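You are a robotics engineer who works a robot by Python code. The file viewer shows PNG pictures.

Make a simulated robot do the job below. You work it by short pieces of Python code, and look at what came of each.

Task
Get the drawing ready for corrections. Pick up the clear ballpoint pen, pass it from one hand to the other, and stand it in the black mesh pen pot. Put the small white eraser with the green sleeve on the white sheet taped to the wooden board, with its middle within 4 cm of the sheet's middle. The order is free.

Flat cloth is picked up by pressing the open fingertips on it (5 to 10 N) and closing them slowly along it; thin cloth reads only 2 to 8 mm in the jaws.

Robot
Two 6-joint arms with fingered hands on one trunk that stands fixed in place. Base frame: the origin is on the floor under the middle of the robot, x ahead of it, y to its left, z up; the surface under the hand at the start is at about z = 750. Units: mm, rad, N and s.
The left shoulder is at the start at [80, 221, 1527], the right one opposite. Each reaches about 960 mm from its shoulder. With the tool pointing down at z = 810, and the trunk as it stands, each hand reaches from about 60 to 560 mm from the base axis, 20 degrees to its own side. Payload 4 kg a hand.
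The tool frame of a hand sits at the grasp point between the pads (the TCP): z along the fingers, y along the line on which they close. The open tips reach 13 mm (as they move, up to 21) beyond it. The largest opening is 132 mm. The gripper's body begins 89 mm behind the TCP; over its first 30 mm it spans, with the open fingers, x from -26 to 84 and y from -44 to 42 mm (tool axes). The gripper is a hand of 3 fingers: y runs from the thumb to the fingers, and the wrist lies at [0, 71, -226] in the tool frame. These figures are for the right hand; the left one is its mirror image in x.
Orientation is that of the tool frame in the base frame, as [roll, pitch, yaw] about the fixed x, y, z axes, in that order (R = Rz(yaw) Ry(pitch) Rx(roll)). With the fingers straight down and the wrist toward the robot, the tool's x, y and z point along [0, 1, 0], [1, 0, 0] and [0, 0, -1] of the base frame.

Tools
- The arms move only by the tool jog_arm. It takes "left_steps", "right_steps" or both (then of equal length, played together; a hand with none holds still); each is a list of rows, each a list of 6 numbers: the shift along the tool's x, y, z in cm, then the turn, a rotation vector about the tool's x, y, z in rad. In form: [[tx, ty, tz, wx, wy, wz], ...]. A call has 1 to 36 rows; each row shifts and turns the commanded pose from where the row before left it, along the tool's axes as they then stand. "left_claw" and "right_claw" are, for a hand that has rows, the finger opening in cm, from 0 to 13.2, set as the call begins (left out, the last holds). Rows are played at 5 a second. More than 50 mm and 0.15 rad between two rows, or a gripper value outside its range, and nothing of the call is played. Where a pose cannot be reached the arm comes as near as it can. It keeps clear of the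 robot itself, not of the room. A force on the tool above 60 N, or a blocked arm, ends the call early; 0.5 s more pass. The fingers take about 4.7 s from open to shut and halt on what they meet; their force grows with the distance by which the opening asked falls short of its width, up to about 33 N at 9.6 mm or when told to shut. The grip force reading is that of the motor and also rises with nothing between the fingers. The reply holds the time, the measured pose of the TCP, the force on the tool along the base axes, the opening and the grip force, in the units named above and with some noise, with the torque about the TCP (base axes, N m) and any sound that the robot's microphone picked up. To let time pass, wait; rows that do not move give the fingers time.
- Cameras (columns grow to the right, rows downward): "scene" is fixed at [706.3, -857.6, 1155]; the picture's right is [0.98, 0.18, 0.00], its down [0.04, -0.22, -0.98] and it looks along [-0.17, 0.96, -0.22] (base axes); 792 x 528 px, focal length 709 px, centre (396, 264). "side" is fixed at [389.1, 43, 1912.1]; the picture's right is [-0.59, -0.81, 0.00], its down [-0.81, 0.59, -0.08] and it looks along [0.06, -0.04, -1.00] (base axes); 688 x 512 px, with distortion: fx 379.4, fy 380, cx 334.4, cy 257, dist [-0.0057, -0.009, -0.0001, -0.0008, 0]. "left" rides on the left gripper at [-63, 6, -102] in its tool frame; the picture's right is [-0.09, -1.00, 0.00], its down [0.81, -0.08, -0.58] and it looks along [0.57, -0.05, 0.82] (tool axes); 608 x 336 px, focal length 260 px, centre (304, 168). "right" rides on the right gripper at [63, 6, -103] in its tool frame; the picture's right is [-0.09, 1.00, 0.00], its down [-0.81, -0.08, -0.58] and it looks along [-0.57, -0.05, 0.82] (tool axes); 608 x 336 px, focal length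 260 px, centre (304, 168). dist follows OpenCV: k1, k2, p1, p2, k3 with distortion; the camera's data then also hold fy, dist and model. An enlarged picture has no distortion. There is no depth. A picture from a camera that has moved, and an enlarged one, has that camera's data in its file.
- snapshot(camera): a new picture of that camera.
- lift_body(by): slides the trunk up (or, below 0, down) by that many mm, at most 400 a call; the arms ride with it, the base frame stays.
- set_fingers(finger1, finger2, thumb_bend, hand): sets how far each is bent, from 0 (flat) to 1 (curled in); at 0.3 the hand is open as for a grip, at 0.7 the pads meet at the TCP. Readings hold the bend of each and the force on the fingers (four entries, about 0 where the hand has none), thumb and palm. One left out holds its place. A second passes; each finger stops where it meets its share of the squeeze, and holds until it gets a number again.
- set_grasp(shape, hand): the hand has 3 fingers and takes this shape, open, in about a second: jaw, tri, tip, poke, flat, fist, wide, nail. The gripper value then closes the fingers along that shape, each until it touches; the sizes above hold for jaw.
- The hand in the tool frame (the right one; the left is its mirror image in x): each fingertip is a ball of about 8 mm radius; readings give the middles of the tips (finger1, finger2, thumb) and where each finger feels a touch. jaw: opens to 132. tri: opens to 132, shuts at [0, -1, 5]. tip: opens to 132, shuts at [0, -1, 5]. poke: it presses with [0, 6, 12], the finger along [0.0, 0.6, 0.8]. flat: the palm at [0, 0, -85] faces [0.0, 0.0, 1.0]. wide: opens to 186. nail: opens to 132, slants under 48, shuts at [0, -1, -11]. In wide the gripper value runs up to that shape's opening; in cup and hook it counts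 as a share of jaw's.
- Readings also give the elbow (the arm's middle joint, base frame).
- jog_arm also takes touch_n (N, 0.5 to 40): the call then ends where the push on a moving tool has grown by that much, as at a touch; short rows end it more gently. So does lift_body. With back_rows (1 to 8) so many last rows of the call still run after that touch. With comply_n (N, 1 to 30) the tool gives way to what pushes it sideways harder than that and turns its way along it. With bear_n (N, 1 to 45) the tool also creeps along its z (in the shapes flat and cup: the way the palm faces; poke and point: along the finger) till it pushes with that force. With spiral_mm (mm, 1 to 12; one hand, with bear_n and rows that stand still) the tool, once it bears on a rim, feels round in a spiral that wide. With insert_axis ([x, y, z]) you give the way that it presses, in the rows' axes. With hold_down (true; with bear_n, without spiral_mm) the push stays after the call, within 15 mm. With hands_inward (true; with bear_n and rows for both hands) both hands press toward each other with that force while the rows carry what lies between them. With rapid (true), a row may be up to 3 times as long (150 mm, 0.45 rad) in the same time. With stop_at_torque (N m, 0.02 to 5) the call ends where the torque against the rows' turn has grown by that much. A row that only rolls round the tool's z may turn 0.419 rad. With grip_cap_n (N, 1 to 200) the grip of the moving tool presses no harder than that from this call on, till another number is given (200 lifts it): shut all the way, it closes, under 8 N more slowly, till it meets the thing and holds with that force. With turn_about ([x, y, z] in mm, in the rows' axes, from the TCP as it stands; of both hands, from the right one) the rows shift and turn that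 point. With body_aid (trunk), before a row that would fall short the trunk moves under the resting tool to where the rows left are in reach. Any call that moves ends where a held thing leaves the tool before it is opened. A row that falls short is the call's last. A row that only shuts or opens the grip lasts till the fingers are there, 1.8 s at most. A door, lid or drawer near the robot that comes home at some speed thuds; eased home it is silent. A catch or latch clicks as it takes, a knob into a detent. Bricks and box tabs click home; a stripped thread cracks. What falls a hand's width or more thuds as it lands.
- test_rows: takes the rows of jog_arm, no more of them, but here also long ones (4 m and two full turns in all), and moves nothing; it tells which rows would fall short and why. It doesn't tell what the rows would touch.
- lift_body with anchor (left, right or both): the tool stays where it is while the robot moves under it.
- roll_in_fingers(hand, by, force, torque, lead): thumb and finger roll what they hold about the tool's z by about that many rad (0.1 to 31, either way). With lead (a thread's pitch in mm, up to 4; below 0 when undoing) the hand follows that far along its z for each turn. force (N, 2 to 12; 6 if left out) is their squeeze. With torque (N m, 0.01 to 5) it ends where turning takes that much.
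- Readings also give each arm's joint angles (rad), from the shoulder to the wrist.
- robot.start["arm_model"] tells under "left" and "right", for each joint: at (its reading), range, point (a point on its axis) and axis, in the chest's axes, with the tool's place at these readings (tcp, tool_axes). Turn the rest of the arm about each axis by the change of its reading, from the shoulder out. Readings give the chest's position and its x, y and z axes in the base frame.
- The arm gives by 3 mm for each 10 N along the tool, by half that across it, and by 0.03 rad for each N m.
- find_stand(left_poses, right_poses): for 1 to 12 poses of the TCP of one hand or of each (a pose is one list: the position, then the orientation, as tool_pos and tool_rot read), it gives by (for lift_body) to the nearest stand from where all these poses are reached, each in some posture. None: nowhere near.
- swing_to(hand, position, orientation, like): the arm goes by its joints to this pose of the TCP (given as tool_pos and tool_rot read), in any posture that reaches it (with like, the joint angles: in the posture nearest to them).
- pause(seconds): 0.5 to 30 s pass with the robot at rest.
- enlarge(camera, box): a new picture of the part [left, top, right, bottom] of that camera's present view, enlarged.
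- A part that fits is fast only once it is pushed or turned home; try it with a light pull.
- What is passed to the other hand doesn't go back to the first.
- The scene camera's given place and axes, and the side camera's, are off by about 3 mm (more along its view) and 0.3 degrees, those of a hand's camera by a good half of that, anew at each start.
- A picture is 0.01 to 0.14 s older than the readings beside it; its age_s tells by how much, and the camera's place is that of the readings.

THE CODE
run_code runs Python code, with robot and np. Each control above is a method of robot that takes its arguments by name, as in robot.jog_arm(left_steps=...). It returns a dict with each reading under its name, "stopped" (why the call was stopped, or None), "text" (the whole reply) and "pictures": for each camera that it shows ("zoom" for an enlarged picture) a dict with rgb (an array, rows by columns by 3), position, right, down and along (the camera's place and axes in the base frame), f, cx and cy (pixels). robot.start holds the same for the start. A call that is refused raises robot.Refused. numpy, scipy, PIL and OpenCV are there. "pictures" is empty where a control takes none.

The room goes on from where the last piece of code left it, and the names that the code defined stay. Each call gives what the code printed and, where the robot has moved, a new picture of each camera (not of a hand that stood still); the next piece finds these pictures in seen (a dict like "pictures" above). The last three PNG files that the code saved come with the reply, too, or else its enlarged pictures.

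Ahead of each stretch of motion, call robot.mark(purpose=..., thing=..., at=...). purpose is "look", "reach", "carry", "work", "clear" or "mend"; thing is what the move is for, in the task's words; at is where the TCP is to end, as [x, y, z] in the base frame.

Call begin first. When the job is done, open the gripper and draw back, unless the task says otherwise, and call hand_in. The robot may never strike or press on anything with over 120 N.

Request:
begin()

```text
The code runs in /workdir/runs/start0.
time: 0.0
left_tool_pos: [728.7, 220.9, 1025.8]
left_tool_rot: [2.642, 0.0, 1.571]
left_ft_force: [0.2, 0.5, -0.4]
left_wrist_torque: [0.01, -0.01, -0.02]
left_width: 131.8
left_finger_force: 0.1
left_shape: jaw
left_bend: [0.3, 0.3, 0.3]
left_finger forces: [0.0, 0.0, 0.1, 0.1, 0.0, 0.1]
left_fingertips: [[-12.4, 73.8, 4.3], [11.1, 74.1, 5.5], [0.7, -74.6, 4.2]]
left_joint angles: [0.0, 0.637, 0.0, 1.079, 0.0, -1.911, 0.0]
left_elbow: [332.1, 221.1, 1244.2]
right_tool_pos: [679.5, -195.6, 1023.6]
right_tool_rot: [-3.14, 0.001, 1.571]
right_ft_force: [0.4, 0.2, 0.7]
right_wrist_torque: [-0.02, 0.01, 0.0]
right_width: 132.1
right_finger_force: 0.0
right_shape: jaw
right_bend: [0.3, 0.3, 0.3]
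right_finger forces: [0.0, 0.0, 0.1, 0.0, 0.0, 0.1]
right_fingertips: [[11.9, 74.9, 5.3], [-12.4, 74.1, 4.5], [0.2, -75.2, 4.2]]
right_joint angles: [-0.037, 1.054, 0.0, 0.264, 0.026, -2.012, 0.04]
right_elbow: [424.6, -208.7, 1373.5]
trunk travel left (down, up): [-780.0, 60.0]
chest position: [4.6, 1.0, 1527.9]
chest axes: [[1.0, -0.0002, -0.004], [0.0002, 1.0, -0.0001], [0.004, 0.0001, 1.0]]
at 0 s; pictures: scene, right, left, side
```

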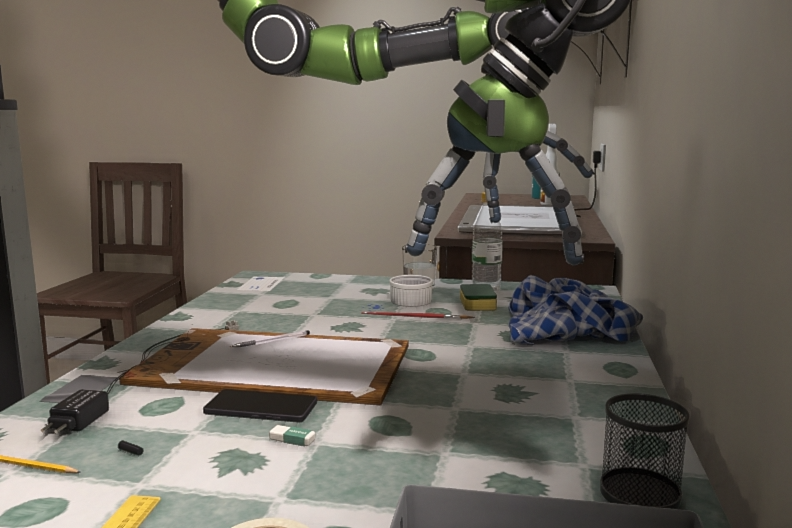

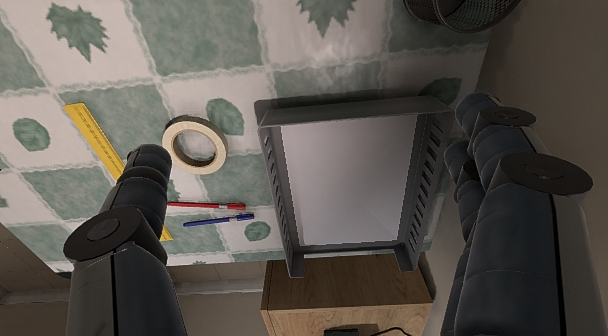

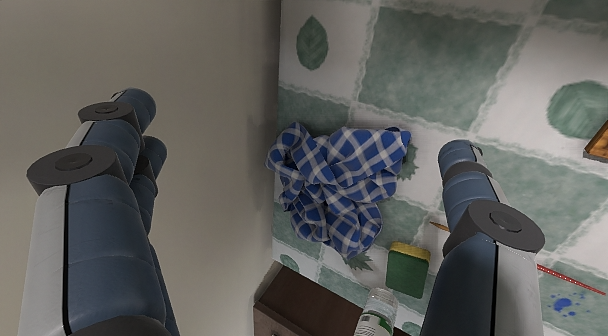

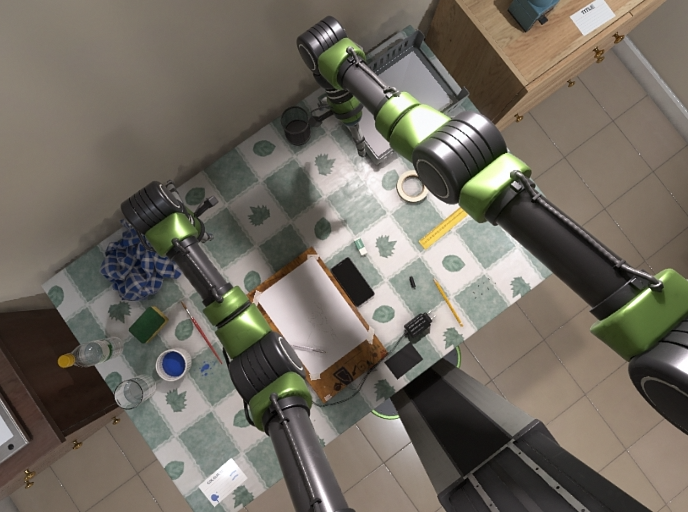

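```python
import json
from PIL import Image
print(robot.start.keys())
print(robot.start['arm_model'])
for k,p in robot.start['pictures'].items():
    print(k,{a:b for a,b in p.items() if a!='rgb'})
Z={}
def zoom(name,cam,box):
    r=robot.enlarge(camera=cam,box=box)
    p=r['pictures']['zoom']; Z[name]=p
    Image.fromarray(np.asarray(p['rgb']).astype(np.uint8)).save(name+'.png')
    print(name,p['rgb'].shape,{a:b for a,b in p.items() if a!='rgb'})
    return p
zoom('sc_pen','scene',[205,305,337,393])
zoom('si_pen','side',[255,305,370,391])
zoom('si_board','side',[230,230,430,410])
```

```text
dict_keys(['stopped', 'text', 'time', 'left_tool_pos', 'left_tool_rot', 'left_ft_force', 'left_wrist_torque', 'left_width', 'left_finger_force', 'left_shape', 'left_bend', 'left_finger forces', 'left_fingertips', 'left_joint angles', 'left_elbow', 'right_tool_pos', 'right_tool_rot', 'right_ft_force', 'right_wrist_torque', 'right_width', 'right_finger_force', 'right_shape', 'right_bend', 'right_finger forces', 'right_fingertips', 'right_joint angles', 'right_elbow', 'trunk travel left (down, up)', 'chest position', 'chest axes', 'pictures', 'arm_model'])
{'left': {'at': [0.0, 0.63722, 0.0, 1.07861, 0.00017, -1.91114, 0.00035], 'range': [[-1.8675, 1.8675], [-1.15192, 2.16421], [0.0, 0.0], [0.03491, 2.56563], [-2.86234, 2.86234], [-2.00713, 2.00713], [-3.00197, 3.00197]], 'point': [[73.5, 220.7, 104.1], [74.0, 220.7, 0.5], [141.2, 220.7, -89.7], [328.6, 220.7, -277.4], [442.5, 220.8, -298.7], [672.5, 220.8, -264.1], [659.2, 220.8, -332.9]], 'axis': [[-0.004, -0.0001, 1.0], [0.0, -1.0, -0.0001], [0.0, 0.0, 0.0], [0.0, -1.0, -0.0001], [-0.9889, 0.0, -0.1484], [0.0, -1.0, 0.0001], [0.1902, 0.0001, 0.9817]], 'slides': [False, False, False, False, False, False, False], 'tcp': [720.2, 220.8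, -495.7], 'tool_axes': [[-0.0003, 1.0, 0.0], [0.8743, 0.0003, 0.4853], [0.4853, 0.0001, -0.8743]]}, 'right': {'at': [-0.03683, 1.05366, 0.0, 0.26389, 0.02618, -2.01306, 0.03962], 'range': [[-1.8675, 1.8675], [-1.15192, 2.16421], [0.0, 0.0], [0.03491, 2.56563], [-2.86234, 2.86234], [-2.00713, 2.00713], [-3.00197, 3.00197]], 'point': [[73.5, -220.9, 104.0], [74.0, -220.9, 0.4], [171.9, -217.3, -54.8], [419.0, -208.2, -150.6], [515.7, -204.7, -214.4], [740.9, -196.4, -271.8], [696.2, -196.4, -325.7]], 'axis': [[0.004, 0.0001, -1.0], [0.0368, -0.9993, 0.0001], [0.0, 0.0, 0.0], [0.0368, -0.9993, 0.0001], [0.9684, 0.0357, -0.2467], [0.0303, -0.9992, -0.0253], [-0.6382, 0.0001, -0.7699]], 'slides': [False, False, False, False, False, False, False], 'tcp': [671.6, -196.4, -497.8], 'tool_axes': [[0.0002, 1.0, 0.0], [1.0, -0.0002, 0.006], [0.006, 0.0, -1.0]]}}
scene {'position': array([ 706.3, -857.6, 1155. ]), 'right': array([0.9841, 0.1776, 0.    ]), 'down': array([ 0.0392, -0.2173, -0.9753]), 'along': array([-0.1732,  0.9598, -0.2208]), 'f': 708.6, 'cx': 396.0, 'cy': 264.0, 'age_s': 0.071}
right {'position': array([ 684.4, -133.3, 1126. ]), 'right': array([ 0.9957, -0.0932, -0.0019]), 'down': array([-0.0752, -0.8139,  0.576 ]), 'along': array([-0.0552, -0.5733, -0.8175]), 'f': 259.7, 'cx': 304.0, 'cy': 168.0, 'age_s': 0.097}
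left {'position': array([ 683.1,  158.3, 1118.8]), 'right': array([-0.8742, -0.0936, -0.4765]), 'down': array([-0.3427,  0.8142,  0.4687]), 'along': array([ 0.3442,  0.573 , -0.7438]), 'f': 259.7, 'cx': 304.0, 'cy': 168.0, 'age_s': 0.1}
side {'position': array([ 389.1,   43. , 1912.1]), 'right': array([-0.589 , -0.8082,  0.    ]), 'down': array([-0.8058,  0.5872, -0.076 ]), 'along': array([ 0.0614, -0.0448, -0.9971]), 'f': 379.4, 'cx': 334.4, 'cy': 257.0, 'fy': 380.0, 'dist': array([-0.0057, -0.009 , -0.0001, -0.0008,  0.    ]), 'model': 'radial', 'age_s': 0.077}
sc_pen (528, 792, 3) {'position': array([ 706.3, -857.6, 1155. ]), 'right': array([0.9841, 0.1776, 0.    ]), 'down': array([ 0.0392, -0.2173, -0.9753]), 'along': array([-0.1732,  0.9598, -0.2208]), 'f': 4251.8, 'cx': 1146.0, 'cy': -246.0, 'age_s': 0.071}
si_pen (510, 688, 3) {'position': array([ 389.1,   43. , 1912.1]), 'right': array([-0.589 , -0.8082,  0.    ]), 'down': array([-0.8058,  0.5872, -0.076 ]), 'along': array([ 0.0614, -0.0448, -0.9971]), 'f': 2247.9, 'cx': 473.5, 'cy': -284.0, 'age_s': 0.077}
si_board (510, 688, 3) {'position': array([ 389.1,   43. , 1912.1]), 'right': array([-0.589 , -0.8082,  0.    ]), 'down': array([-0.8058,  0.5872, -0.076 ]), 'along': array([ 0.0614, -0.0448, -0.9971]), 'f': 1073.7, 'cx': 356.1, 'cy': 76.3, 'age_s': 0.077}
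at 0 s; pictures: sc_pen.png, si_pen.png, si_board.png
```

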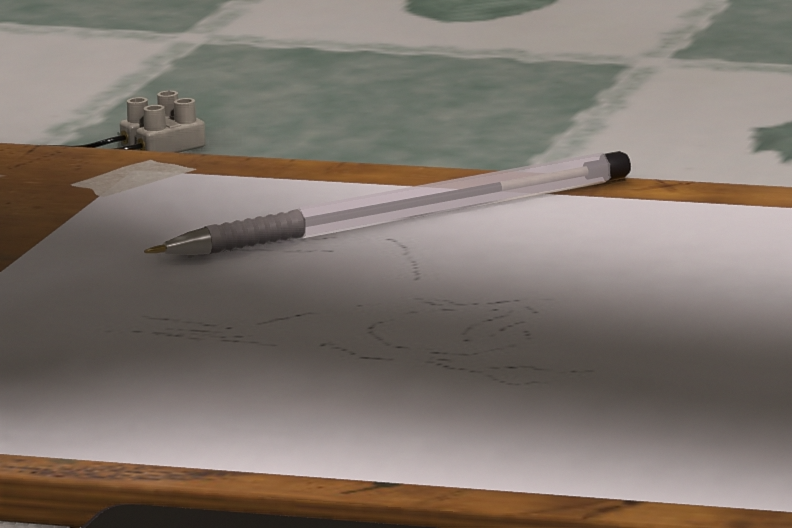

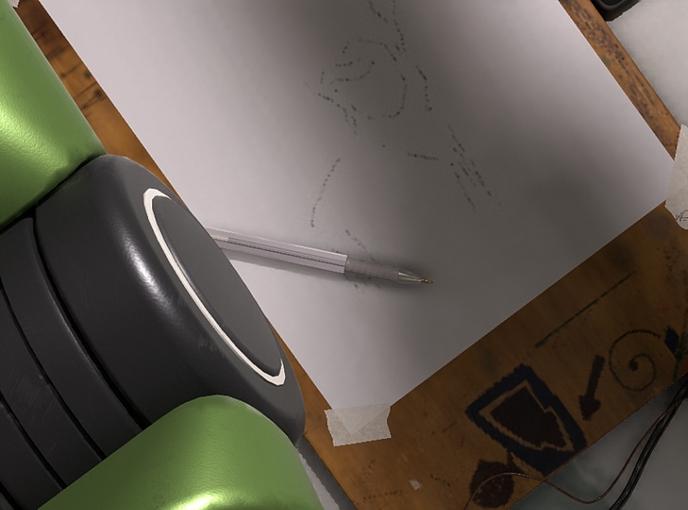

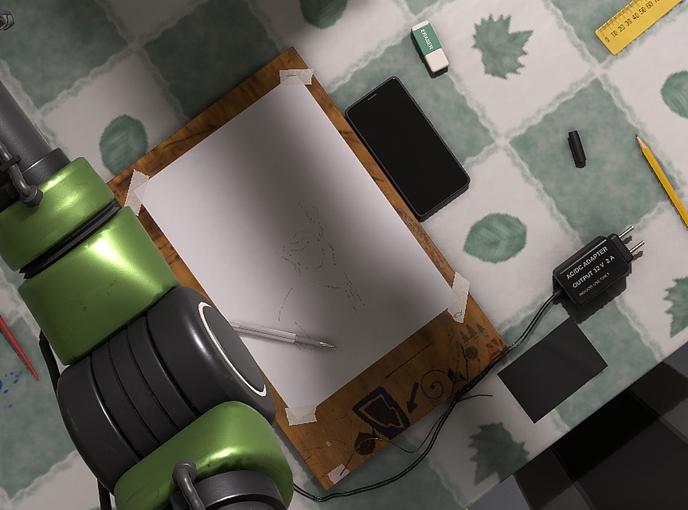

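```python
zoom('sc_er','scene',[226,391,358,479])
zoom('si_er','side',[303,205,418,291])
zoom('sc_board','scene',[105,260,425,473])
```

```text
sc_er (528, 792, 3) {'position': array([ 706.3, -857.6, 1155. ]), 'right': array([0.9841, 0.1776, 0.    ]), 'down': array([ 0.0392, -0.2173, -0.9753]), 'along': array([-0.1732,  0.9598, -0.2208]), 'f': 4251.8, 'cx': 1020.0, 'cy': -762.0, 'age_s': 0.071}
si_er (510, 688, 3) {'position': array([ 389.1,   43. , 1912.1]), 'right': array([-0.589 , -0.8082,  0.    ]), 'down': array([-0.8058,  0.5872, -0.076 ]), 'along': array([ 0.0614, -0.0448, -0.9971]), 'f': 2250.1, 'cx': 189.0, 'cy': 308.2, 'age_s': 0.077}
sc_board (528, 792, 3) {'position': array([ 706.3, -857.6, 1155. ]), 'right': array([0.9841, 0.1776, 0.    ]), 'down': array([ 0.0392, -0.2173, -0.9753]), 'along': array([-0.1732,  0.9598, -0.2208]), 'f': 1753.9, 'cx': 720.2, 'cy': 10.3, 'age_s': 0.071}
at 0 s; pictures: sc_er.png, si_er.png, sc_board.png
```

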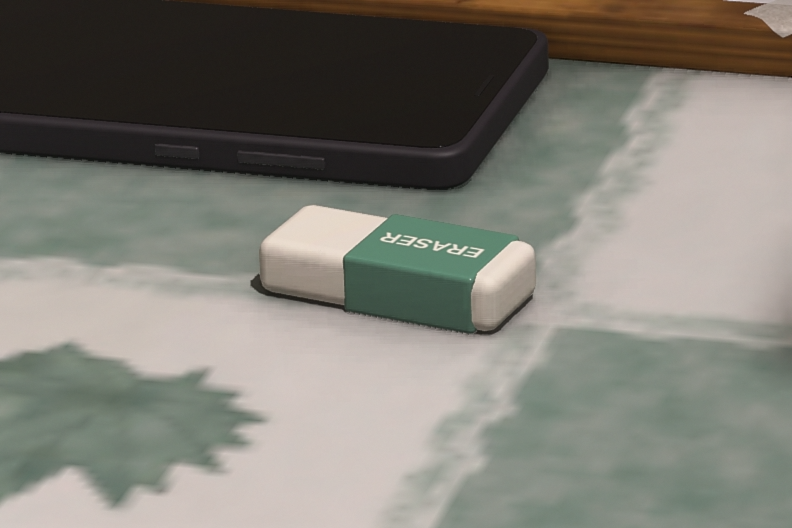

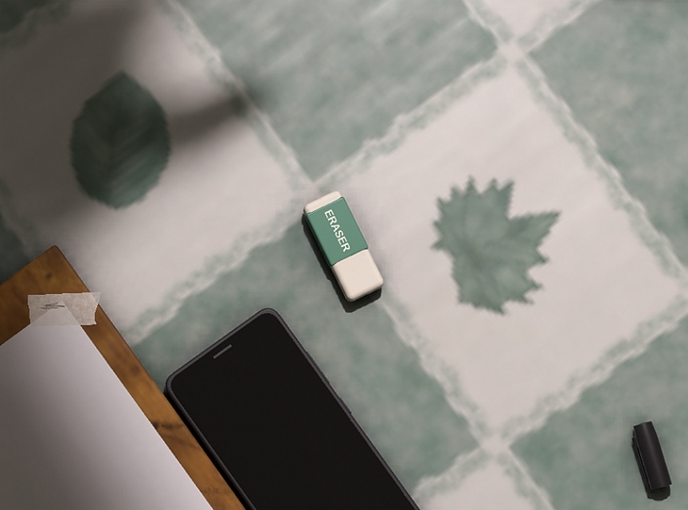

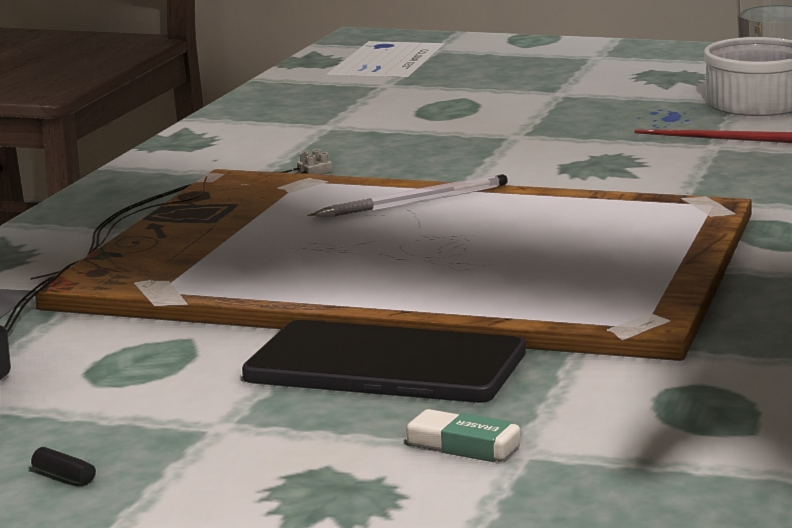

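```python
zoom('sc_pot','scene',[540,380,750,520])
zoom('si_pot','side',[240,82,355,168])
zoom('si_all','side',[30,10,580,512])
```

```text
sc_pot (528, 792, 3) {'position': array([ 706.3, -857.6, 1155. ]), 'right': array([0.9841, 0.1776, 0.    ]), 'down': array([ 0.0392, -0.2173, -0.9753]), 'along': array([-0.1732,  0.9598, -0.2208]), 'f': 2672.6, 'cx': -543.1, 'cy': -437.5, 'age_s': 0.071}
si_pot (510, 688, 3) {'position': array([ 389.1,   43. , 1912.1]), 'right': array([-0.589 , -0.8082,  0.    ]), 'down': array([-0.8058,  0.5872, -0.076 ]), 'along': array([ 0.0614, -0.0448, -0.9971]), 'f': 2245.6, 'cx': 562.4, 'cy': 1035.7, 'age_s': 0.077}
si_all (510, 688, 3) {'position': array([ 389.1,   43. , 1912.1]), 'right': array([-0.589 , -0.8082,  0.    ]), 'down': array([-0.8058,  0.5872, -0.076 ]), 'along': array([ 0.0614, -0.0448, -0.9971]), 'f': 379.5, 'cx': 365.7, 'cy': 250.5, 'age_s': 0.077}
at 0 s; pictures: sc_pot.png, si_pot.png, si_all.png
```

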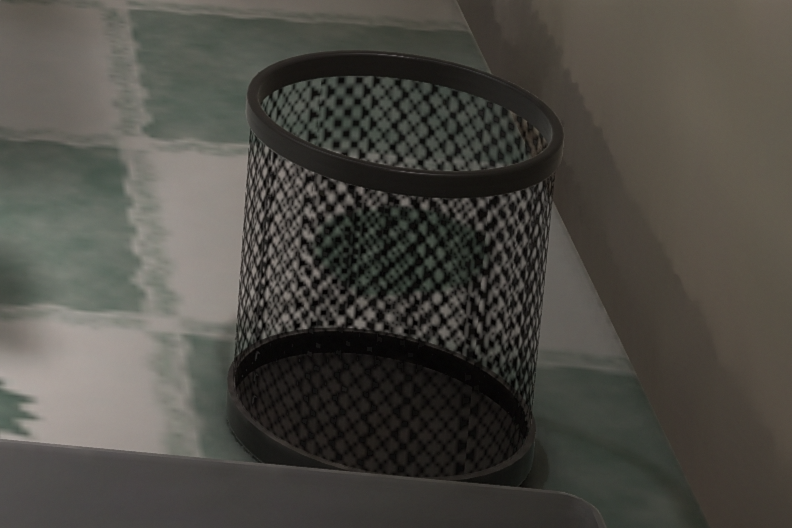

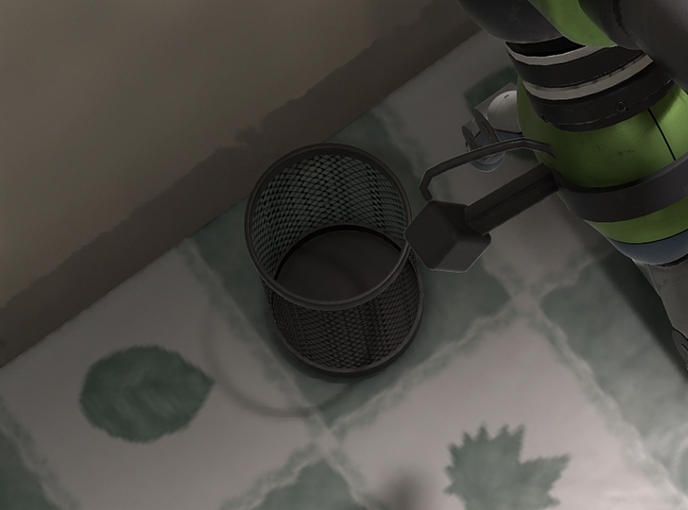

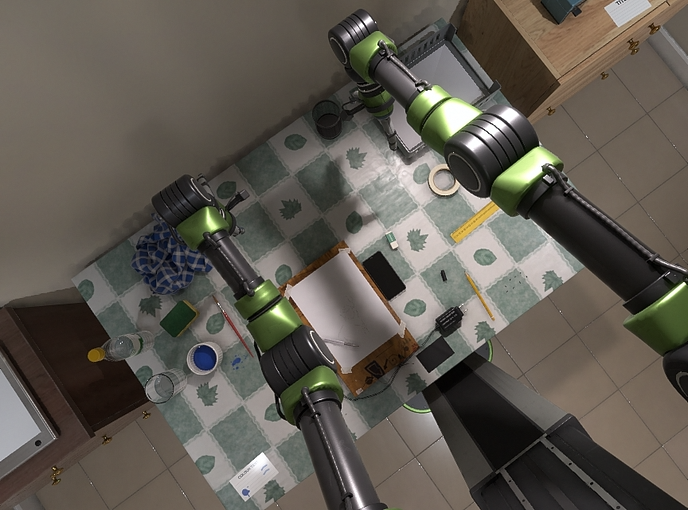

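```python
from scipy.spatial.transform import Rotation as Rot
np.set_printoptions(precision=3,suppress=True,linewidth=160)
def ray(p,uv):
    d=np.array(p['along'])+np.array(p['right'])*(uv[0]-p['cx'])/p['f']+np.array(p['down'])*(uv[1]-p['cy'])/p.get('fy',p['f'])
    return np.array(p['position'],float),d/np.linalg.norm(d)
def onz(p,uv,z):
    o,d=ray(p,uv); return o+d*(z-o[2])/d[2]
def tri(*obs):
    A=np.zeros((3,3));b=np.zeros(3);rs=[]
    for p,uv in obs:
        o,d=ray(p,uv);M=np.eye(3)-np.outer(d,d);A+=M;b+=M@o;rs.append((o,M))
    x=np.linalg.solve(A,b)
    return x,[round(float(np.linalg.norm(M@(x-o))),1) for o,M in rs]
def proj(p,X):
    v=np.array(X)-p['position']; z=v@p['along']
    return np.array([p['cx']+p['f']*(v@p['right'])/z,p['cy']+p.get('fy',p['f'])*(v@p['down'])/z]).T
print('pen tip',tri((Z['sc_pen'],(144,251)),(Z['si_pen'],(434,282))))
print('pen grip end',tri((Z['sc_pen'],(303,223)),(Z['si_pen'],(346,265))))
print('pen grip start',tri((Z['sc_pen'],(210,240)),(Z['si_pen'],(398,275))))
print('draw mark',tri((Z['sc_pen'],(388,239)),(Z['si_pen'],(313,226))))
print('draw mark',tri((Z['sc_pen'],(417,279)),(Z['si_pen'],(339,159))))
print('eraser sleeve corners')
for a,b in [((389,213),(331,265)),((346,256),(367,247)),((518,236),(306,214)),((473,281),(343,196))]:
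    print(tri((Z['sc_er'],a),(Z['si_er'],b)))
print('cloth cross',tri((Z['sc_er'],(548,318)),(Z['si_er'],(313,190))))
print('leaf tip',tri((Z['sc_er'],(117,507)),(Z['si_er'],(560,211))))
print('sheet corners')
for a,b in [((165,292),(462,297)),((643,327),(297,68)),((712,203),(131,190)),((300,182),(302,418))]:
    print(tri((Z['sc_board'],a),(Z['si_board'],b)))
print('board corners')
for a,b in [((37,292),(507,349)),((686,346),(292,47)),((216,170),(329,489))]:
    print(tri((Z['sc_board'],a),(Z['si_board'],b)))
print('pot top',tri((Z['sc_pot'],(405,113)),(Z['si_pot'],(329,225))))
print('pot bottom',tri((Z['sc_pot'],(381,420)),(Z['si_pot'],(346,301))))
```

```text
pen tip (array([242.025, 175.321, 767.491]), [0.7, 0.7])
pen grip end (array([275.145, 206.253, 767.001]), [1.1, 1.1])
pen grip start (array([255.583, 187.986, 767.118]), [0.9, 0.9])
draw mark (array([299.594, 208.688, 763.011]), [0.4, 0.4])
draw mark (array([318.897, 178.533, 763.212]), [0.4, 0.4])
eraser sleeve corners
(array([434.222, -80.666, 764.323]), [0.7, 0.7])
(array([ 431.331, -100.912,  764.202]), [0.1, 0.1])
(array([463.19 , -85.811, 764.133]), [0.4, 0.4])
(array([ 459.798, -106.594,  764.029]), [0.1, 0.1])
cloth cross (array([472.26 , -97.356, 752.474]), [0.1, 0.1])
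leaf tip (array([ 401.508, -188.74 ,  753.572]), [14.5, 14.5])
sheet corners
(array([208.205,  40.086, 764.814]), [3.3, 3.3])
(array([502.62 ,  37.011, 766.304]), [1.6, 1.6])
(array([501.244, 255.853, 764.821]), [1.5, 1.5])
(array([204.498, 248.935, 764.319]), [1.3, 1.3])
board corners
(array([133.601,  32.642, 762.323]), [0.2, 0.2])
(array([526.763,  28.546, 760.171]), [0.4, 0.4])
(array([129.844, 269.455, 762.419]), [2.4, 2.4])
pot top (array([ 841.216, -146.378,  848.83 ]), [1.2, 1.2])
pot bottom (array([ 841.732, -146.023,  756.291]), [1.2, 1.2])
at 0 s; pictures: none, as the robot has not moved
```

```python
from scipy.optimize import least_squares
AM=robot.start['arm_model']
CH=np.array(robot.start['chest position']); CA=np.array(robot.start['chest axes']).T
def fk(side,q,ch=None,pts=False):
    m=AM[side]; ch=CH if ch is None else ch
    R=np.eye(3);t=np.zeros(3);P=[]
    for i in range(7):
        a=np.array(m['axis'][i]);p=np.array(m['point'][i])
        P.append(ch+CA@(R@p+t))
        if np.linalg.norm(a)<0.5: continue
        Ri=Rot.from_rotvec(a/np.linalg.norm(a)*(q[i]-m['at'][i])).as_matrix()
        t=t+R@(p-Ri@p);R=R@Ri
    pos=ch+CA@(R@np.array(m['tcp'])+t); Rt=CA@R@np.array(m['tool_axes']).T
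    return (pos,Rt,np.array(P)) if pts else (pos,Rt)
def rpy2R(r): return Rot.from_euler('xyz',r).as_matrix()
def R2rpy(R): return Rot.from_matrix(R).as_euler('xyz')
for s in ['left','right']:
    p,R=fk(s,robot.start[s+'_joint angles']);print(p,robot.start[s+'_tool_pos'],Rot.from_matrix(R.T@rpy2R(robot.start[s+'_tool_rot'])).as_rotvec())
IDX=[0,1,3,4,5,6]
def ik(side,pos,R,q0,ch=None):
    rg=np.array(AM[side]['range'])[IDX]
    def full(x):
        q=np.zeros(7);q[IDX]=x;return q
    def res(x):
        p,Rt=fk(side,full(x),ch)
        return np.r_[(p-pos)/200,Rot.from_matrix(R.T@Rt).as_rotvec()]
    x0=np.clip(np.array(q0)[IDX],rg[:,0]+1e-4,rg[:,1]-1e-4)
    s=least_squares(res,x0,bounds=(rg[:,0],rg[:,1]),xtol=1e-6,ftol=1e-6,max_nfev=60)
    return full(s.x),np.linalg.norm(s.fun)
tip=onz(Z['si_pen'],(434,282),767.2);print(tip,onz(Z['sc_pen'],(144,251),767.2))
print('pen end',onz(Z['sc_pen'],(626,164),767.2),onz(Z['si_pen'],(220,240),767.2),onz(Z['sc_pen'],(303,223),767.2),onz(Z['si_pen'],(346,265),767.2))
for uv in [(303,207),(338,189),(384,285),(349,302)]: print('er',onz(Z['si_er'],uv,762))
for uv in [(270,306),(165,380),(420,510)]: print('phone',onz(Z['si_er'],uv,759))
for uv in [(0,368),(185,240),(480,32)]: print('table far edge',onz(Z['si_pot'],uv,751))
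for uv in [(245,225),(412,225),(329,143),(329,308)]: print('pot rim',onz(Z['si_pot'],uv,849))
P0=robot.start['pictures']
print('tray',tri((P0['scene'],(405,488)),(P0['right'],(258,124))),tri((P0['scene'],(697,512)),(P0['right'],(451,109))))
```

```text
[ 722.87   221.615 1029.314] [728.7, 220.9, 1025.8] [ 0.003  0.    -0.   ]
[ 674.614 -195.543 1027.589] [679.5, -195.6, 1023.6] [ 0.005 -0.001 -0.001]
[241.353 175.098 767.2  ] [242.364 176.225 767.2  ]
pen end [349.381 272.028 767.2  ] [321.393 249.709 767.2  ] [276.446 205.978 767.2  ] [274.131 205.832 767.2  ]
er [467.573 -86.812 762.   ]
er [ 464.476 -106.891  762.   ]
er [410.645 -96.556 762.   ]
er [414.179 -76.854 762.   ]
phone [436.501 -43.125 759.   ]
phone [437.518  22.878 759.   ]
phone [307.163 -43.27  759.   ]
table far edge [923.486  22.761 751.   ]
table far edge [922.769 -97.073 751.   ]
table far edge [ 923.369 -291.661  751.   ]
pot rim [ 866.629 -113.293  849.   ]
pot rim [ 818.606 -179.188  849.   ]
pot rim [ 876.128 -170.557  849.   ]
pot rim [ 808.605 -122.164  849.   ]
tray (array([ 609.566, -277.309,  811.408]), [0.4, 0.4]) (array([ 860.   , -278.603,  814.336]), [2.7, 2.7])
at 0 s; pictures: none, as the robot has not moved
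```

```python
def unit(v): v=np.array(v,float); return v/np.linalg.norm(v)
def Rxz(x,z):
    x=unit(x); z=np.array(z,float); z=unit(z-x*(x@z)); return np.c_[x,np.cross(z,x),z]
def Rdown(deg): a=np.radians(deg); return Rxz([np.cos(a),np.sin(a),0],[0,0,-1])
def Rpen(head,elev,roll):
    # tool x has heading/elevation; roll>0 turns the fingers toward the left
    return (Rot.from_euler('z',head,degrees=True)*Rot.from_euler('y',-elev,degrees=True)*Rot.from_euler('x',roll,degrees=True)).as_matrix()@Rdown(0)
qL0=np.array(robot.start['left_joint angles']);qR0=np.array(robot.start['right_joint angles'])
for dz in [0,-80,-120,-160]:
    ch=CH+[0,0,dz];print('dz',dz)
    q=qR0
    u=Rpen(0,25,0)[:,0];c=np.array([520,20,930.])
    for n,p,R in [('er pre',[439,-92,830],Rdown(-10.7)),('er',[439,-92,766],Rdown(-10.7)),('sheet up',[354,145,830],Rdown(10)),('sheet',[354,145,778],Rdown(10)),('ho',c+70*u,Rpen(0,25,20)),('pot up',[880,-146,985],Rpen(0,70,0)),('pot',[865,-146,872],Rpen(0,70,0))]:
        q,e=ik('right',np.array(p,float),R,q,ch);P=fk('right',q,ch,True)[2];print(' R',n,q,round(e,3),P[3].round(),P[5].round())
    q=qL0
    for n,p,R in [('pen pre',[280,211,840],Rdown(43)),('pen',[280,211,765],Rdown(43)),('ho',c,Rpen(0,25,-55))]:
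        q,e=ik('left',np.array(p,float),R,q,ch);P=fk('left',q,ch,True)[2];print(' L',n,q,round(e,3),P[3].round(),P[5].round())
```

```text
dz 0
 R er pre [-0.167 -0.043  0.     1.441  0.7   -1.212  1.732] 0.0 [ 100. -216. 1152.] [ 426. -161. 1056.]
 R er [-0.167  0.03   0.     1.159  0.765 -1.056  1.578] 0.0 [ 127. -212. 1154.] [ 426. -161.  992.]
 R sheet up [-0.799  0.126  0.     1.245  0.657 -1.023  1.943] 0.0 [ 138. -159. 1161.] [ 366.   75. 1056.]
 R sheet [-0.799  0.195  0.     0.99   0.743 -0.881  1.796] 0.0 [ 155. -141. 1168.] [ 366.   75. 1004.]
 R ho [-0.223  0.151  0.     1.434  1.049 -1.169  1.312] 0.0 [ 170. -199. 1163.] [ 504. -124. 1130.]
 R pot up [-0.02   0.812  0.     0.211  1.775 -0.66  -0.262] 0.138 [ 377. -214. 1298.] [ 649. -209. 1087.]
 R pot [-0.039  0.714  0.     0.211  1.809 -0.599 -0.305] 0.426 [ 353. -209. 1270.] [ 603. -200. 1033.]
 L pen pre [-0.245 -0.298  0.     1.706 -0.393 -1.991 -0.628] 0.0 [   7.  240. 1159.] [ 328.  159. 1066.]
 L pen [-0.245 -0.222  0.     1.409 -0.366 -1.785 -0.542] 0.0 [  34.  233. 1154.] [328. 159. 991.]
 L ho [-0.157 -0.03   0.     1.559  0.22  -1.07  -1.533] 0.0 [ 105.  217. 1152.] [ 441.  164. 1100.]
dz -80
 R er pre [-0.167 -0.078  0.     1.714  0.659 -1.397  1.887] 0.0 [  87. -219. 1071.] [ 426. -161. 1056.]
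 R er [-0.167 -0.054  0.     1.501  0.689 -1.249  1.766] 0.0 [  96. -217. 1072.] [ 426. -161.  992.]
 R sheet up [-0.799  0.083  0.     1.535  0.588 -1.224  2.103] 0.0 [ 127. -171. 1078.] [ 366.   75. 1056.]
 R sheet [-0.799  0.104  0.     1.357  0.627 -1.095  2.005] 0.0 [ 132. -165. 1079.] [ 366.   75. 1004.]
 R ho [-0.223  0.155  0.     1.662  0.979 -1.292  1.521] 0.0 [ 171. -199. 1083.] [ 504. -124. 1130.]
 R pot up [-0.006  0.686  0.     0.64   1.448 -0.699  0.162] 0.0 [ 345. -218. 1182.] [ 668. -217. 1062.]
 R pot [-0.023  0.77   0.     0.211  1.811 -0.655 -0.307] 0.18 [ 367. -213. 1205.] [ 630. -207.  984.]
 L pen pre [-0.186 -0.423  0.     2.016 -0.422 -2.007 -0.763] 0.154 [ -39.  244. 1091.] [ 298.  180. 1060.]
 L pen [-0.245 -0.302  0.     1.724 -0.396 -2.004 -0.635] 0.0 [   5.  240. 1079.] [328. 159. 991.]
 L ho [-0.157 -0.038  0.     1.8    0.2   -1.298 -1.48 ] 0.0 [ 102.  218. 1072.] [ 441.  164. 1100.]
dz -120
 R er pre [-0.167 -0.077  0.     1.829  0.65  -1.49   1.958] 0.0 [  87. -218. 1031.] [ 426. -161. 1056.]
 R er [-0.167 -0.073  0.     1.639  0.668 -1.342  1.843] 0.0 [  89. -218. 1031.] [ 426. -161.  992.]
 R sheet up [-0.799  0.082  0.     1.652  0.568 -1.322  2.169] 0.0 [ 126. -171. 1038.] [ 366.   75. 1056.]
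 R sheet [-0.799  0.086  0.     1.496  0.595 -1.195  2.081] 0.0 [ 127. -170. 1038.] [ 366.   75. 1004.]
 R ho [-0.223  0.175  0.     1.754  0.956 -1.356  1.616] 0.0 [ 179. -197. 1045.] [ 504. -124. 1130.]
 R pot up [-0.006  0.63   0.     0.86   1.263 -0.734  0.407] 0.0 [ 330. -219. 1127.] [ 668. -217. 1062.]
 R pot [-0.013  0.802  0.     0.211  1.803 -0.69  -0.3  ] 0.064 [ 374. -216. 1175.] [ 644. -213.  961.]
 L pen pre [-0.154 -0.478  0.     2.157 -0.434 -2.007 -0.829] 0.229 [ -58.  243. 1058.] [ 282.  190. 1057.]
 L pen [-0.214 -0.369  0.     1.884 -0.411 -2.007 -0.704] 0.084 [ -19.  243. 1045.] [313. 171. 988.]
 L ho [-0.157 -0.023  0.     1.901  0.195 -1.412 -1.457] 0.0 [ 107.  217. 1032.] [ 441.  164. 1100.]
dz -160
 R er pre [-0.167 -0.063  0.     1.932  0.647 -1.583  2.029] 0.0 [  92. -218.  991.] [ 426. -161. 1056.]
 R er [-0.167 -0.079  0.     1.762  0.654 -1.434  1.916] 0.0 [  87. -219.  991.] [ 426. -161.  992.]
 R sheet up [-0.799  0.094  0.     1.755  0.556 -1.419  2.231] 0.0 [ 129. -168.  998.] [ 366.   75. 1056.]
 R sheet [-0.799  0.081  0.     1.618  0.573 -1.293  2.15 ] 0.0 [ 126. -171.  997.] [ 366.   75. 1004.]
 R ho [-0.223  0.207  0.     1.834  0.939 -1.421  1.708] 0.0 [ 190. -195. 1009.] [ 504. -124. 1130.]
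 R pot up [-0.006  0.61   0.     1.012  1.133 -0.783  0.586] 0.0 [ 324. -219. 1083.] [ 668. -217. 1062.]
 R pot [-0.006  0.681  0.     0.545  1.568 -0.693  0.006] 0.0 [ 344. -218. 1101.] [ 653. -217.  949.]
 L pen pre [-0.122 -0.526  0.     2.289 -0.445 -2.007 -0.894] 0.302 [ -76.  241. 1025.] [ 265.  199. 1053.]
 L pen [-0.182 -0.43   0.     2.034 -0.424 -2.007 -0.772] 0.164 [ -41.  244. 1011.] [296. 182. 985.]
 L ho [-0.157  0.004  0.     1.992  0.193 -1.528 -1.434] 0.0 [118. 215. 993.] [ 441.  164. 1100.]
at 0 s; pictures: none, as the robot has not moved
```

```python
from scipy.spatial.transform import Slerp
from math import comb
LAST=dict(robot.start)
def cur(side): return np.array(LAST[side+'_tool_pos'],float),rpy2R(LAST[side+'_tool_rot'])
def upd(r,show=('left','right')):
    LAST.update({k:v for k,v in r.items()})
    print('t',r.get('time'),'stopped',r.get('stopped'))
    for s in show:
        print(s,{k:r.get(s+'_'+k) for k in ['tool_pos','tool_rot','ft_force','width','finger_force','shape','finger forces','fingertips','joint angles']})
    ex={k:v for k,v in r.items() if k not in robot.start}
    if ex: print(ex)
    return r
def ease(t,a=0.3):
    # smooth trapezoid speed profile
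    tt=np.linspace(0,1,401); v=np.minimum(1,np.minimum(tt,1-tt)/a); v=np.sin(v*np.pi/2)
    s=np.r_[0,np.cumsum((v[1:]+v[:-1])/2)]; return np.interp(t,tt,s/s[-1])
def path(side,p1,R1,n,via=(),start=None,rot_span=(0,1)):
    p0,R0=cur(side) if start is None else start
    C=np.array([p0,*via,p1],float);k=len(C)-1
    u=np.linspace(0,1,300);B=sum(comb(k,i)*((1-u)**(k-i)*u**i)[:,None]*C[i] for i in range(k+1))
    L=np.r_[0,np.cumsum(np.linalg.norm(np.diff(B,axis=0),axis=1))]+np.arange(300)*1e-9
    t=np.arange(n+1)/n;s=ease(t)
    P=np.c_[[np.interp(s*L[-1],L,B[:,j]) for j in range(3)]].T
    sr=np.clip(ease(np.clip((t-rot_span[0])/(rot_span[1]-rot_span[0]),0,1)),0,1)
    Rs=Slerp([0,1],Rot.from_matrix([R0,R1]))(sr).as_matrix()
    return list(zip(P,Rs))
def rows(ps):
    return [[*map(float,a[1].T@(b[0]-a[0])/10),*map(float,Rot.from_matrix(a[1].T@b[1]).as_rotvec())] for a,b in zip(ps[:-1],ps[1:])]
def chk(side,ps,every=3):
    rw=np.array(rows(ps));print('max step',np.linalg.norm(rw[:,:3],axis=1).max()*10,np.linalg.norm(rw[:,3:],axis=1).max())
    q=np.array(LAST[side+'_joint angles']);ch=np.array(LAST['chest position']);bad=0
    for i,(p,R) in enumerate(ps):
        q,e=ik(side,p,R,q,ch);bad=max(bad,e)
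        if i%every==0 or i==len(ps)-1: print(i,p.round(),q.round(2),round(e,3))
    return bad
ps=path('right',[439,-92,822],Rdown(-10.7),18,via=[[470,-105,960]])
chk('right',ps)
t=robot.test_rows(right_steps=rows(ps));print(t['text'])
```

```text
max step 24.622064327713368 0.12488105097123109
0 [ 680. -196. 1024.] [-0.04  1.08  0.    0.21  0.02 -1.97  0.04] 0.023
3 [ 653. -184. 1015.] [-0.04  1.14  0.    0.03  0.13 -1.89  0.19] 0.039
6 [ 593. -158.  991.] [-0.05  1.07  0.    0.03  0.35 -1.87  0.52] 0.201
9 [ 534. -133.  956.] [-0.06  0.97  0.    0.03  0.55 -1.75  0.83] 0.359
12 [ 482. -110.  909.] [-0.07  0.86  0.    0.03  0.71 -1.54  1.08] 0.468
15 [448. -96. 851.] [-0.09  0.75  0.    0.03  0.84 -1.25  1.23] 0.491
18 [439. -92. 822.] [-0.1   0.69  0.    0.03  0.92 -1.1   1.28] 0.469
right hand would fall short: row 2, 3, 4, 5, 6, 7, 8, 9, 10, 11, 12, 13, 14 (row 2: joint 5 at its end (1 is at the shoulder); short by 12.0 mm and 0.052 rad; another posture of the arm reaches the last pose; with body_aid the robot looks for a place from which the rows are in reach)
right fingertips at the last pose, as now bent (base frame): [[433.0, -167.0, 819.0], [409.0, -163.0, 819.0], [449.0, -19.0, 821.0]]
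at 0 s; pictures: scene, side
```

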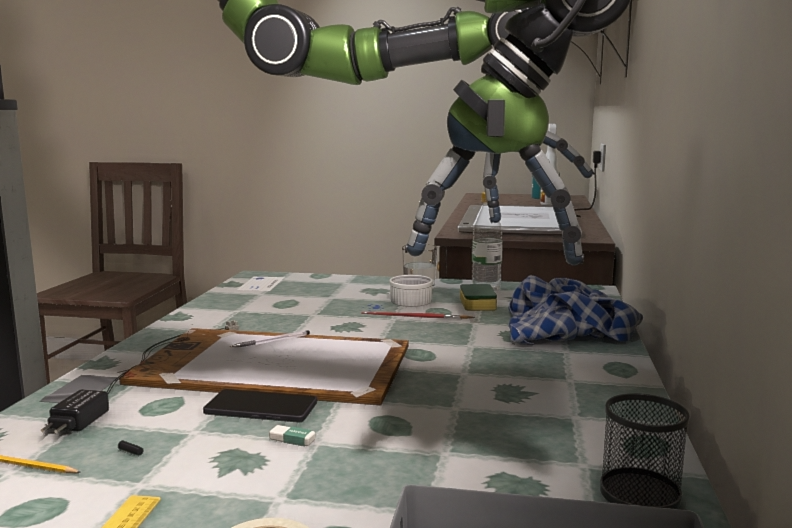

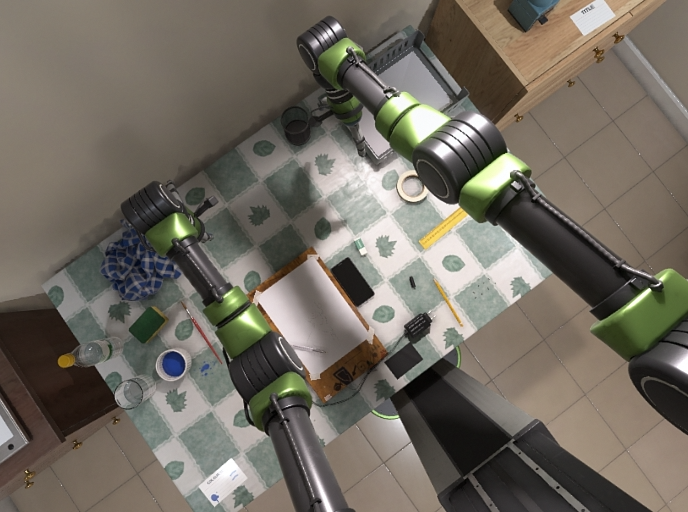

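```python
for s in AM: AM[s]['range'][3][0]=0.22
def jpath(side,p1,R1,n,qseed=None,via=None):
    # orientation from an even blend of the joints, position on a straight/bezier line (or the joints' own arc)
    p0,R0=cur(side);q0=np.array(LAST[side+'_joint angles']);ch=np.array(LAST['chest position'])
    q1,e=ik(side,np.array(p1,float),R1,q0 if qseed is None else qseed,ch);print('goal',q1,e)
    pf,Rf=fk(side,q0,ch);dp=p0-pf;dr=Rot.from_matrix(R0@Rf.T).as_rotvec()
    line=path(side,p1,R1,n,via=via) if via is not None else None
    out=[]
    for i,s in enumerate(ease(np.arange(n+1)/n)):
        p,R=fk(side,q0+(q1-q0)*s,ch)
        R=Rot.from_matrix(Rot.from_rotvec(dr*(1-s)).as_matrix()@R).as_matrix()
        out.append((p+dp*(1-s) if line is None else line[i][0],R))
    out[0]=(p0,R0);out[-1]=(np.array(p1,float),R1)
    return out
ps=jpath('right',[439,-92,822],Rdown(-10.7),18,qseed=[-0.167,-0.043,0,1.441,0.7,-1.212,1.732])
chk('right',ps,2)
print([ (R[:,2]).round(2) for p,R in ps[::3]])
t=robot.test_rows(right_steps=rows(ps));print(t['text'])
```

```text
goal [-0.167 -0.036  0.     1.41   0.706 -1.193  1.715] 1.3295733130024543e-10
max step 28.04165599831478 0.13861649102809104
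0 [ 680. -196. 1024.] [-0.04  1.07  0.    0.22  0.02 -1.97  0.04] 0.023
2 [ 680. -192. 1007.] [-0.04  1.05  0.    0.22  0.05 -1.92  0.1 ] 0.02
4 [ 676. -183.  967.] [-0.06  0.99  0.    0.22  0.12 -1.78  0.27] 0.006
6 [ 661. -171.  922.] [-0.07  0.78  0.    0.51  0.22 -1.74  0.51] 0.0
8 [ 634. -158.  884.] [-0.09  0.61  0.    0.71  0.32 -1.64  0.75] 0.0
10 [ 596. -145.  854.] [-0.11  0.44  0.    0.89  0.41 -1.54  0.99] 0.0
12 [ 549. -130.  833.] [-0.13  0.28  0.    1.07  0.51 -1.42  1.23] 0.0
14 [ 497. -113.  822.] [-0.15  0.13  0.    1.23  0.61 -1.31  1.47] 0.0
16 [455. -98. 821.] [-0.16  0.01  0.    1.36  0.68 -1.23  1.65] 0.0
18 [439. -92. 822.] [-0.17 -0.04  0.    1.41  0.71 -1.19  1.72] 0.0
[array([-0., -0., -1.]), array([ 0.07, -0.04, -1.  ]), array([ 0.17, -0.11, -0.98]), array([ 0.19, -0.16, -0.97]), array([ 0.13, -0.16, -0.98]), array([ 0.04, -0.07, -1.  ]), array([ 0.,  0., -1.])]
every row is in reach
right fingertips at the last pose, as now bent (base frame): [[433.0, -168.0, 819.0], [409.0, -163.0, 819.0], [449.0, -19.0, 821.0]]
at 0 s; pictures: scene, side
```

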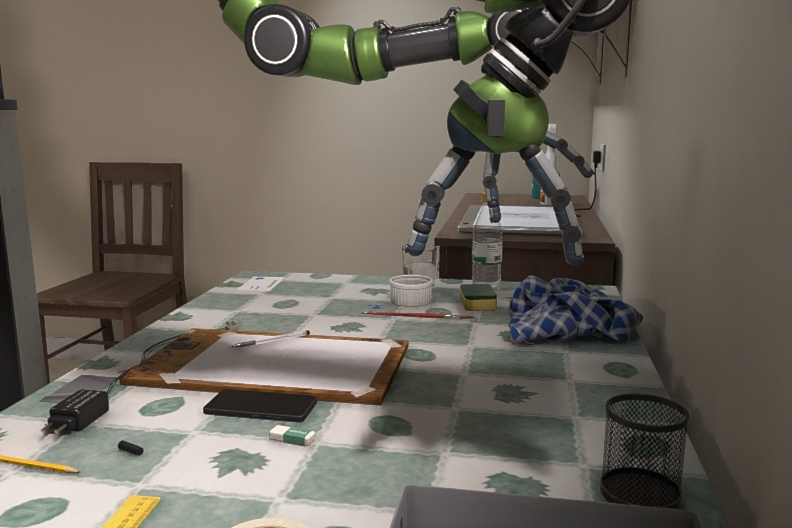

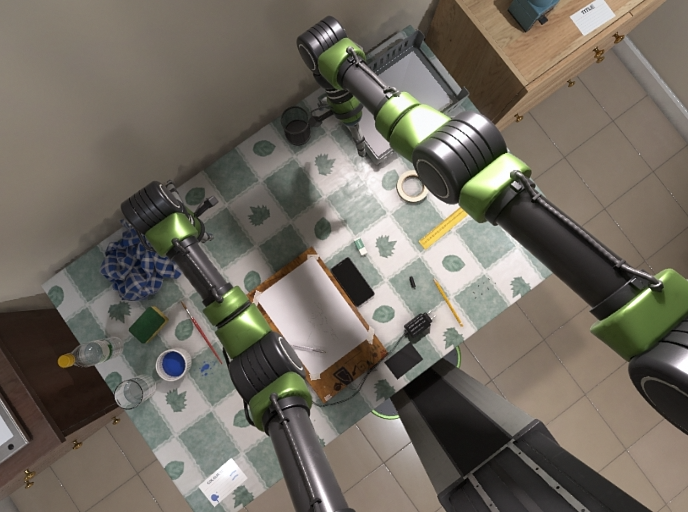

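```python
ps2=jpath('right',[439,-92,822],Rdown(-10.7),18,qseed=[-0.167,-0.043,0,1.441,0.7,-1.212,1.732],via=[[620,-165,900]])
t=robot.test_rows(right_steps=rows(ps2));print(t['text'])
if 'every row is in reach' in t['text']: ps=ps2
robot.mark(purpose='reach',thing='small white eraser with the green sleeve',at=[439,-92,766])
r=upd(robot.jog_arm(right_steps=rows(ps),right_claw=4.4),['right'])
print(r['chest position'])
```

```text
goal [-0.167 -0.036  0.     1.41   0.706 -1.193  1.715] 1.3295733130024543e-10
right hand would fall short: row 2, 3, 4, 5, 6, 7, 8, 9, 10, 11, 12, 13, 14 (row 2: joint 5 at its end (1 is at the shoulder); short by 10.0 mm and 0.052 rad; another posture of the arm reaches the last pose; with body_aid the robot looks for a place from which the rows are in reach)
right fingertips at the last pose, as now bent (base frame): [[433.0, -168.0, 820.0], [409.0, -163.0, 820.0], [449.0, -19.0, 821.0]]
t 4.8 stopped None
right {'tool_pos': [435.0, -92.8, 825.5], 'tool_rot': [3.14, 0.001, -0.187], 'ft_force': [-0.6, -0.1, 0.0], 'width': 43.4, 'finger_force': 0.1, 'shape': 'jaw', 'finger forces': [0.0, 0.0, 0.1, 0.1, 0.0, 0.1], 'fingertips': [[11.9, 30.2, 4.2], [-12.2, 29.9, 5.0], [0.0, -30.7, 3.7]], 'joint angles': [-0.173, -0.061, 0.0, 1.449, 0.7, -1.199, 1.73]}
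{"right joints allow a turn about the tool's z of": [0.873, -1.92]}
[4.1, 1.5, 1527.6]
at 5 s; pictures: scene, right, side
```

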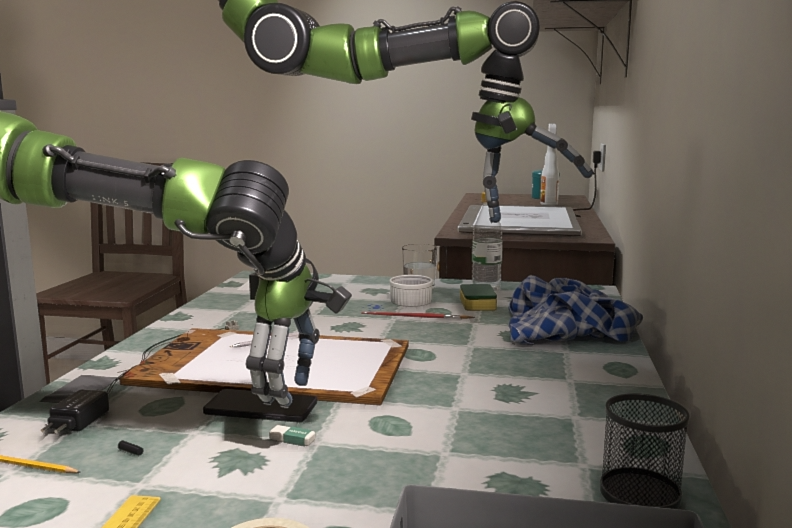

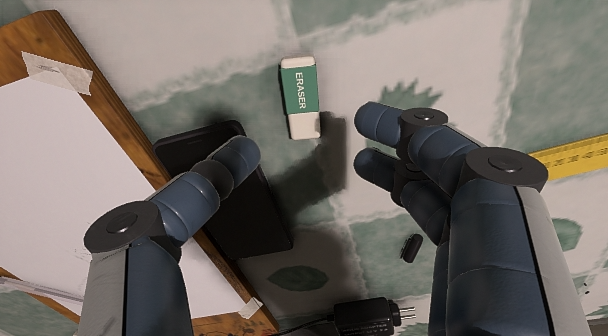

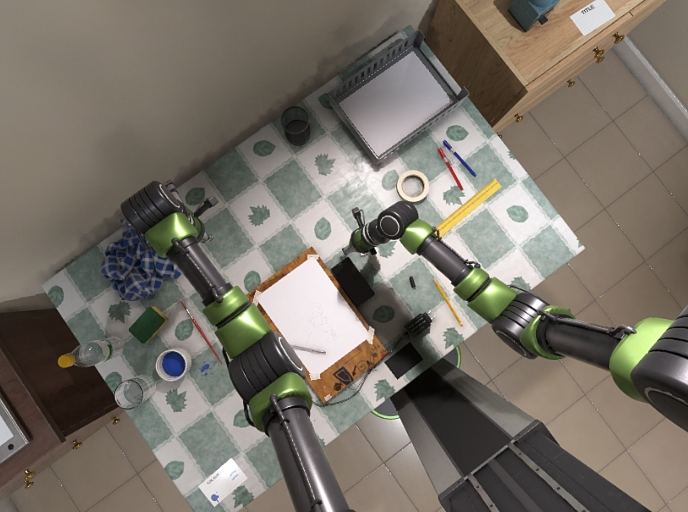

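```python
zoom('r_er','right',[200,40,420,162])
zoom('sc_rh','scene',[190,320,388,452])
for X in [(434.222,-80.666,764.2),(431.331,-100.912,764.2),(463.19,-85.811,764.2),(459.798,-106.594,764.2)]: print(proj(Z['r_er'],X))
p,R=cur('right')
for f in LAST['right_fingertips']: print(proj(Z['sc_rh'],p+R@f),proj(Z['r_er'],p+R@f))
```

```text
r_er (336, 608, 3) {'position': array([ 495.1, -110. ,  926. ]), 'right': array([-0.276, -0.961,  0.002]), 'down': array([-0.786,  0.227,  0.575]), 'along': array([-0.553,  0.157, -0.818]), 'f': 715.2, 'cx': 287.5, 'cy': 352.5, 'age_s': 0.093}
sc_rh (528, 792, 3) {'position': array([ 706.3, -857.6, 1155. ]), 'right': array([0.984, 0.178, 0.   ]), 'down': array([ 0.039, -0.217, -0.975]), 'along': array([-0.173,  0.96 , -0.221]), 'f': 2834.6, 'cx': 824.0, 'cy': -224.0, 'age_s': 0.1}
[238.434 190.845]
[323.674 179.52 ]
[218.895  61.863]
[316.398  49.607]
[373.368 312.452] [469.641 219.351]
[301.829 302.637] [459.814 342.015]
[437.987 231.617] [108.65  314.811]
at 5 s; pictures: r_er.png, sc_rh.png
```

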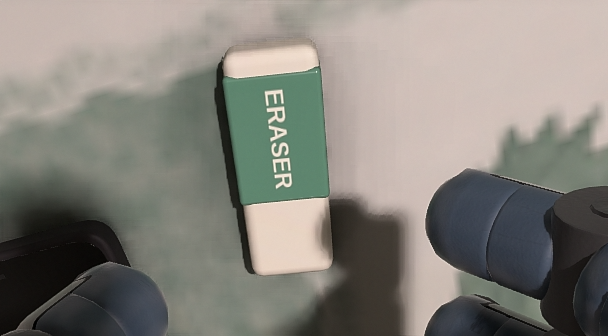

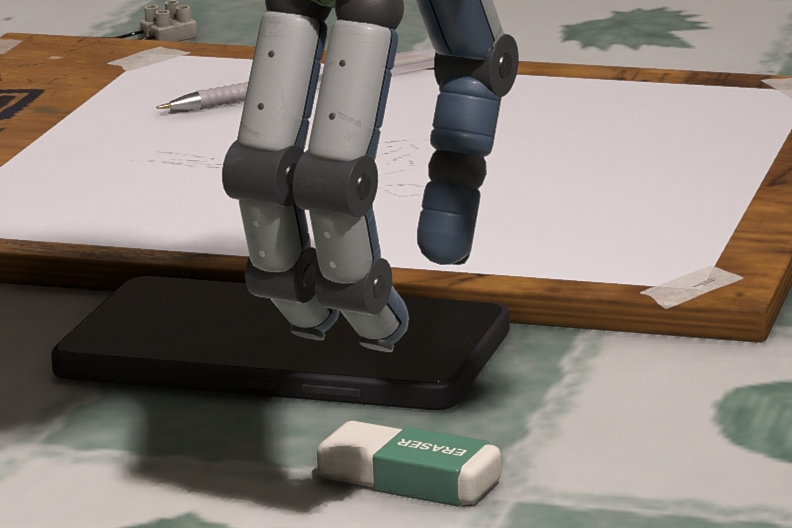

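```python
cs=[onz(Z['r_er'],uv,765) for uv in [(224,46),(316,41),(333,266),(253,274)]];c=np.mean(cs,0);print(np.array(cs),c)
p,R=cur('right');tgt=np.array([(c[0]+436.6)/2,(c[1]-92.5)/2,774.]);print(tgt)
ps=path('right',tgt,Rdown(-10.7),6,via=[[tgt[0],tgt[1],800]])
r=upd(robot.jog_arm(right_steps=rows(ps)),['right'])
if not r['stopped']:
    r=upd(robot.jog_arm(right_steps=[[0,0,.2,0,0,0]]*2+[[0,0,.1,0,0,0]]*8,touch_n=2.0),['right'])
```

```text
[[ 466.065  -88.036  765.   ]
 [ 461.648 -106.984  765.   ]
 [ 408.78   -97.569  765.   ]
 [ 412.203  -77.375  765.   ]] [437.174 -92.491 765.   ]
[436.887 -92.495 774.   ]
t 6.6 stopped None
right {'tool_pos': [436.4, -94.2, 773.9], 'tool_rot': [3.14, 0.001, -0.187], 'ft_force': [0.3, 0.4, 0.1], 'width': 43.4, 'finger_force': 0.1, 'shape': 'jaw', 'finger forces': [0.1, 0.0, 0.1, 0.0, 0.0, 0.0], 'fingertips': [[11.9, 30.2, 4.2], [-12.2, 29.9, 5.0], [0.0, -30.7, 3.7]], 'joint angles': [-0.169, -0.002, 0.0, 1.225, 0.749, -1.079, 1.607]}
{"right joints allow a turn about the tool's z of": [0.873, -5.061]}
t 8.9 stopped stopped in row 9 (right hand): the force on the tool changed by as much as was asked; the commanded pose now lies on the row's line, as far along as the tool got
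right {'tool_pos': [436.3, -92.2, 765.5], 'tool_rot': [3.14, 0.001, -0.187], 'ft_force': [0.0, -0.8, 0.7], 'width': 43.8, 'finger_force': 0.1, 'shape': 'jaw', 'finger forces': [0.1, 0.0, 0.0, 0.1, 0.1, 0.1], 'fingertips': [[11.9, 30.2, 4.2], [-12.2, 29.9, 5.0], [0.0, -30.7, 3.7]], 'joint angles': [-0.171, 0.01, 0.0, 1.185, 0.761, -1.058, 1.587]}
{"right joints allow a turn about the tool's z of": [0.873, -5.061], 'stopped in row 9 (right hand)': "the force on the tool changed by as much as was asked; the commanded pose now lies on the row's line, as far along as the tool got"}
at 9 s; pictures: scene, right, side
```

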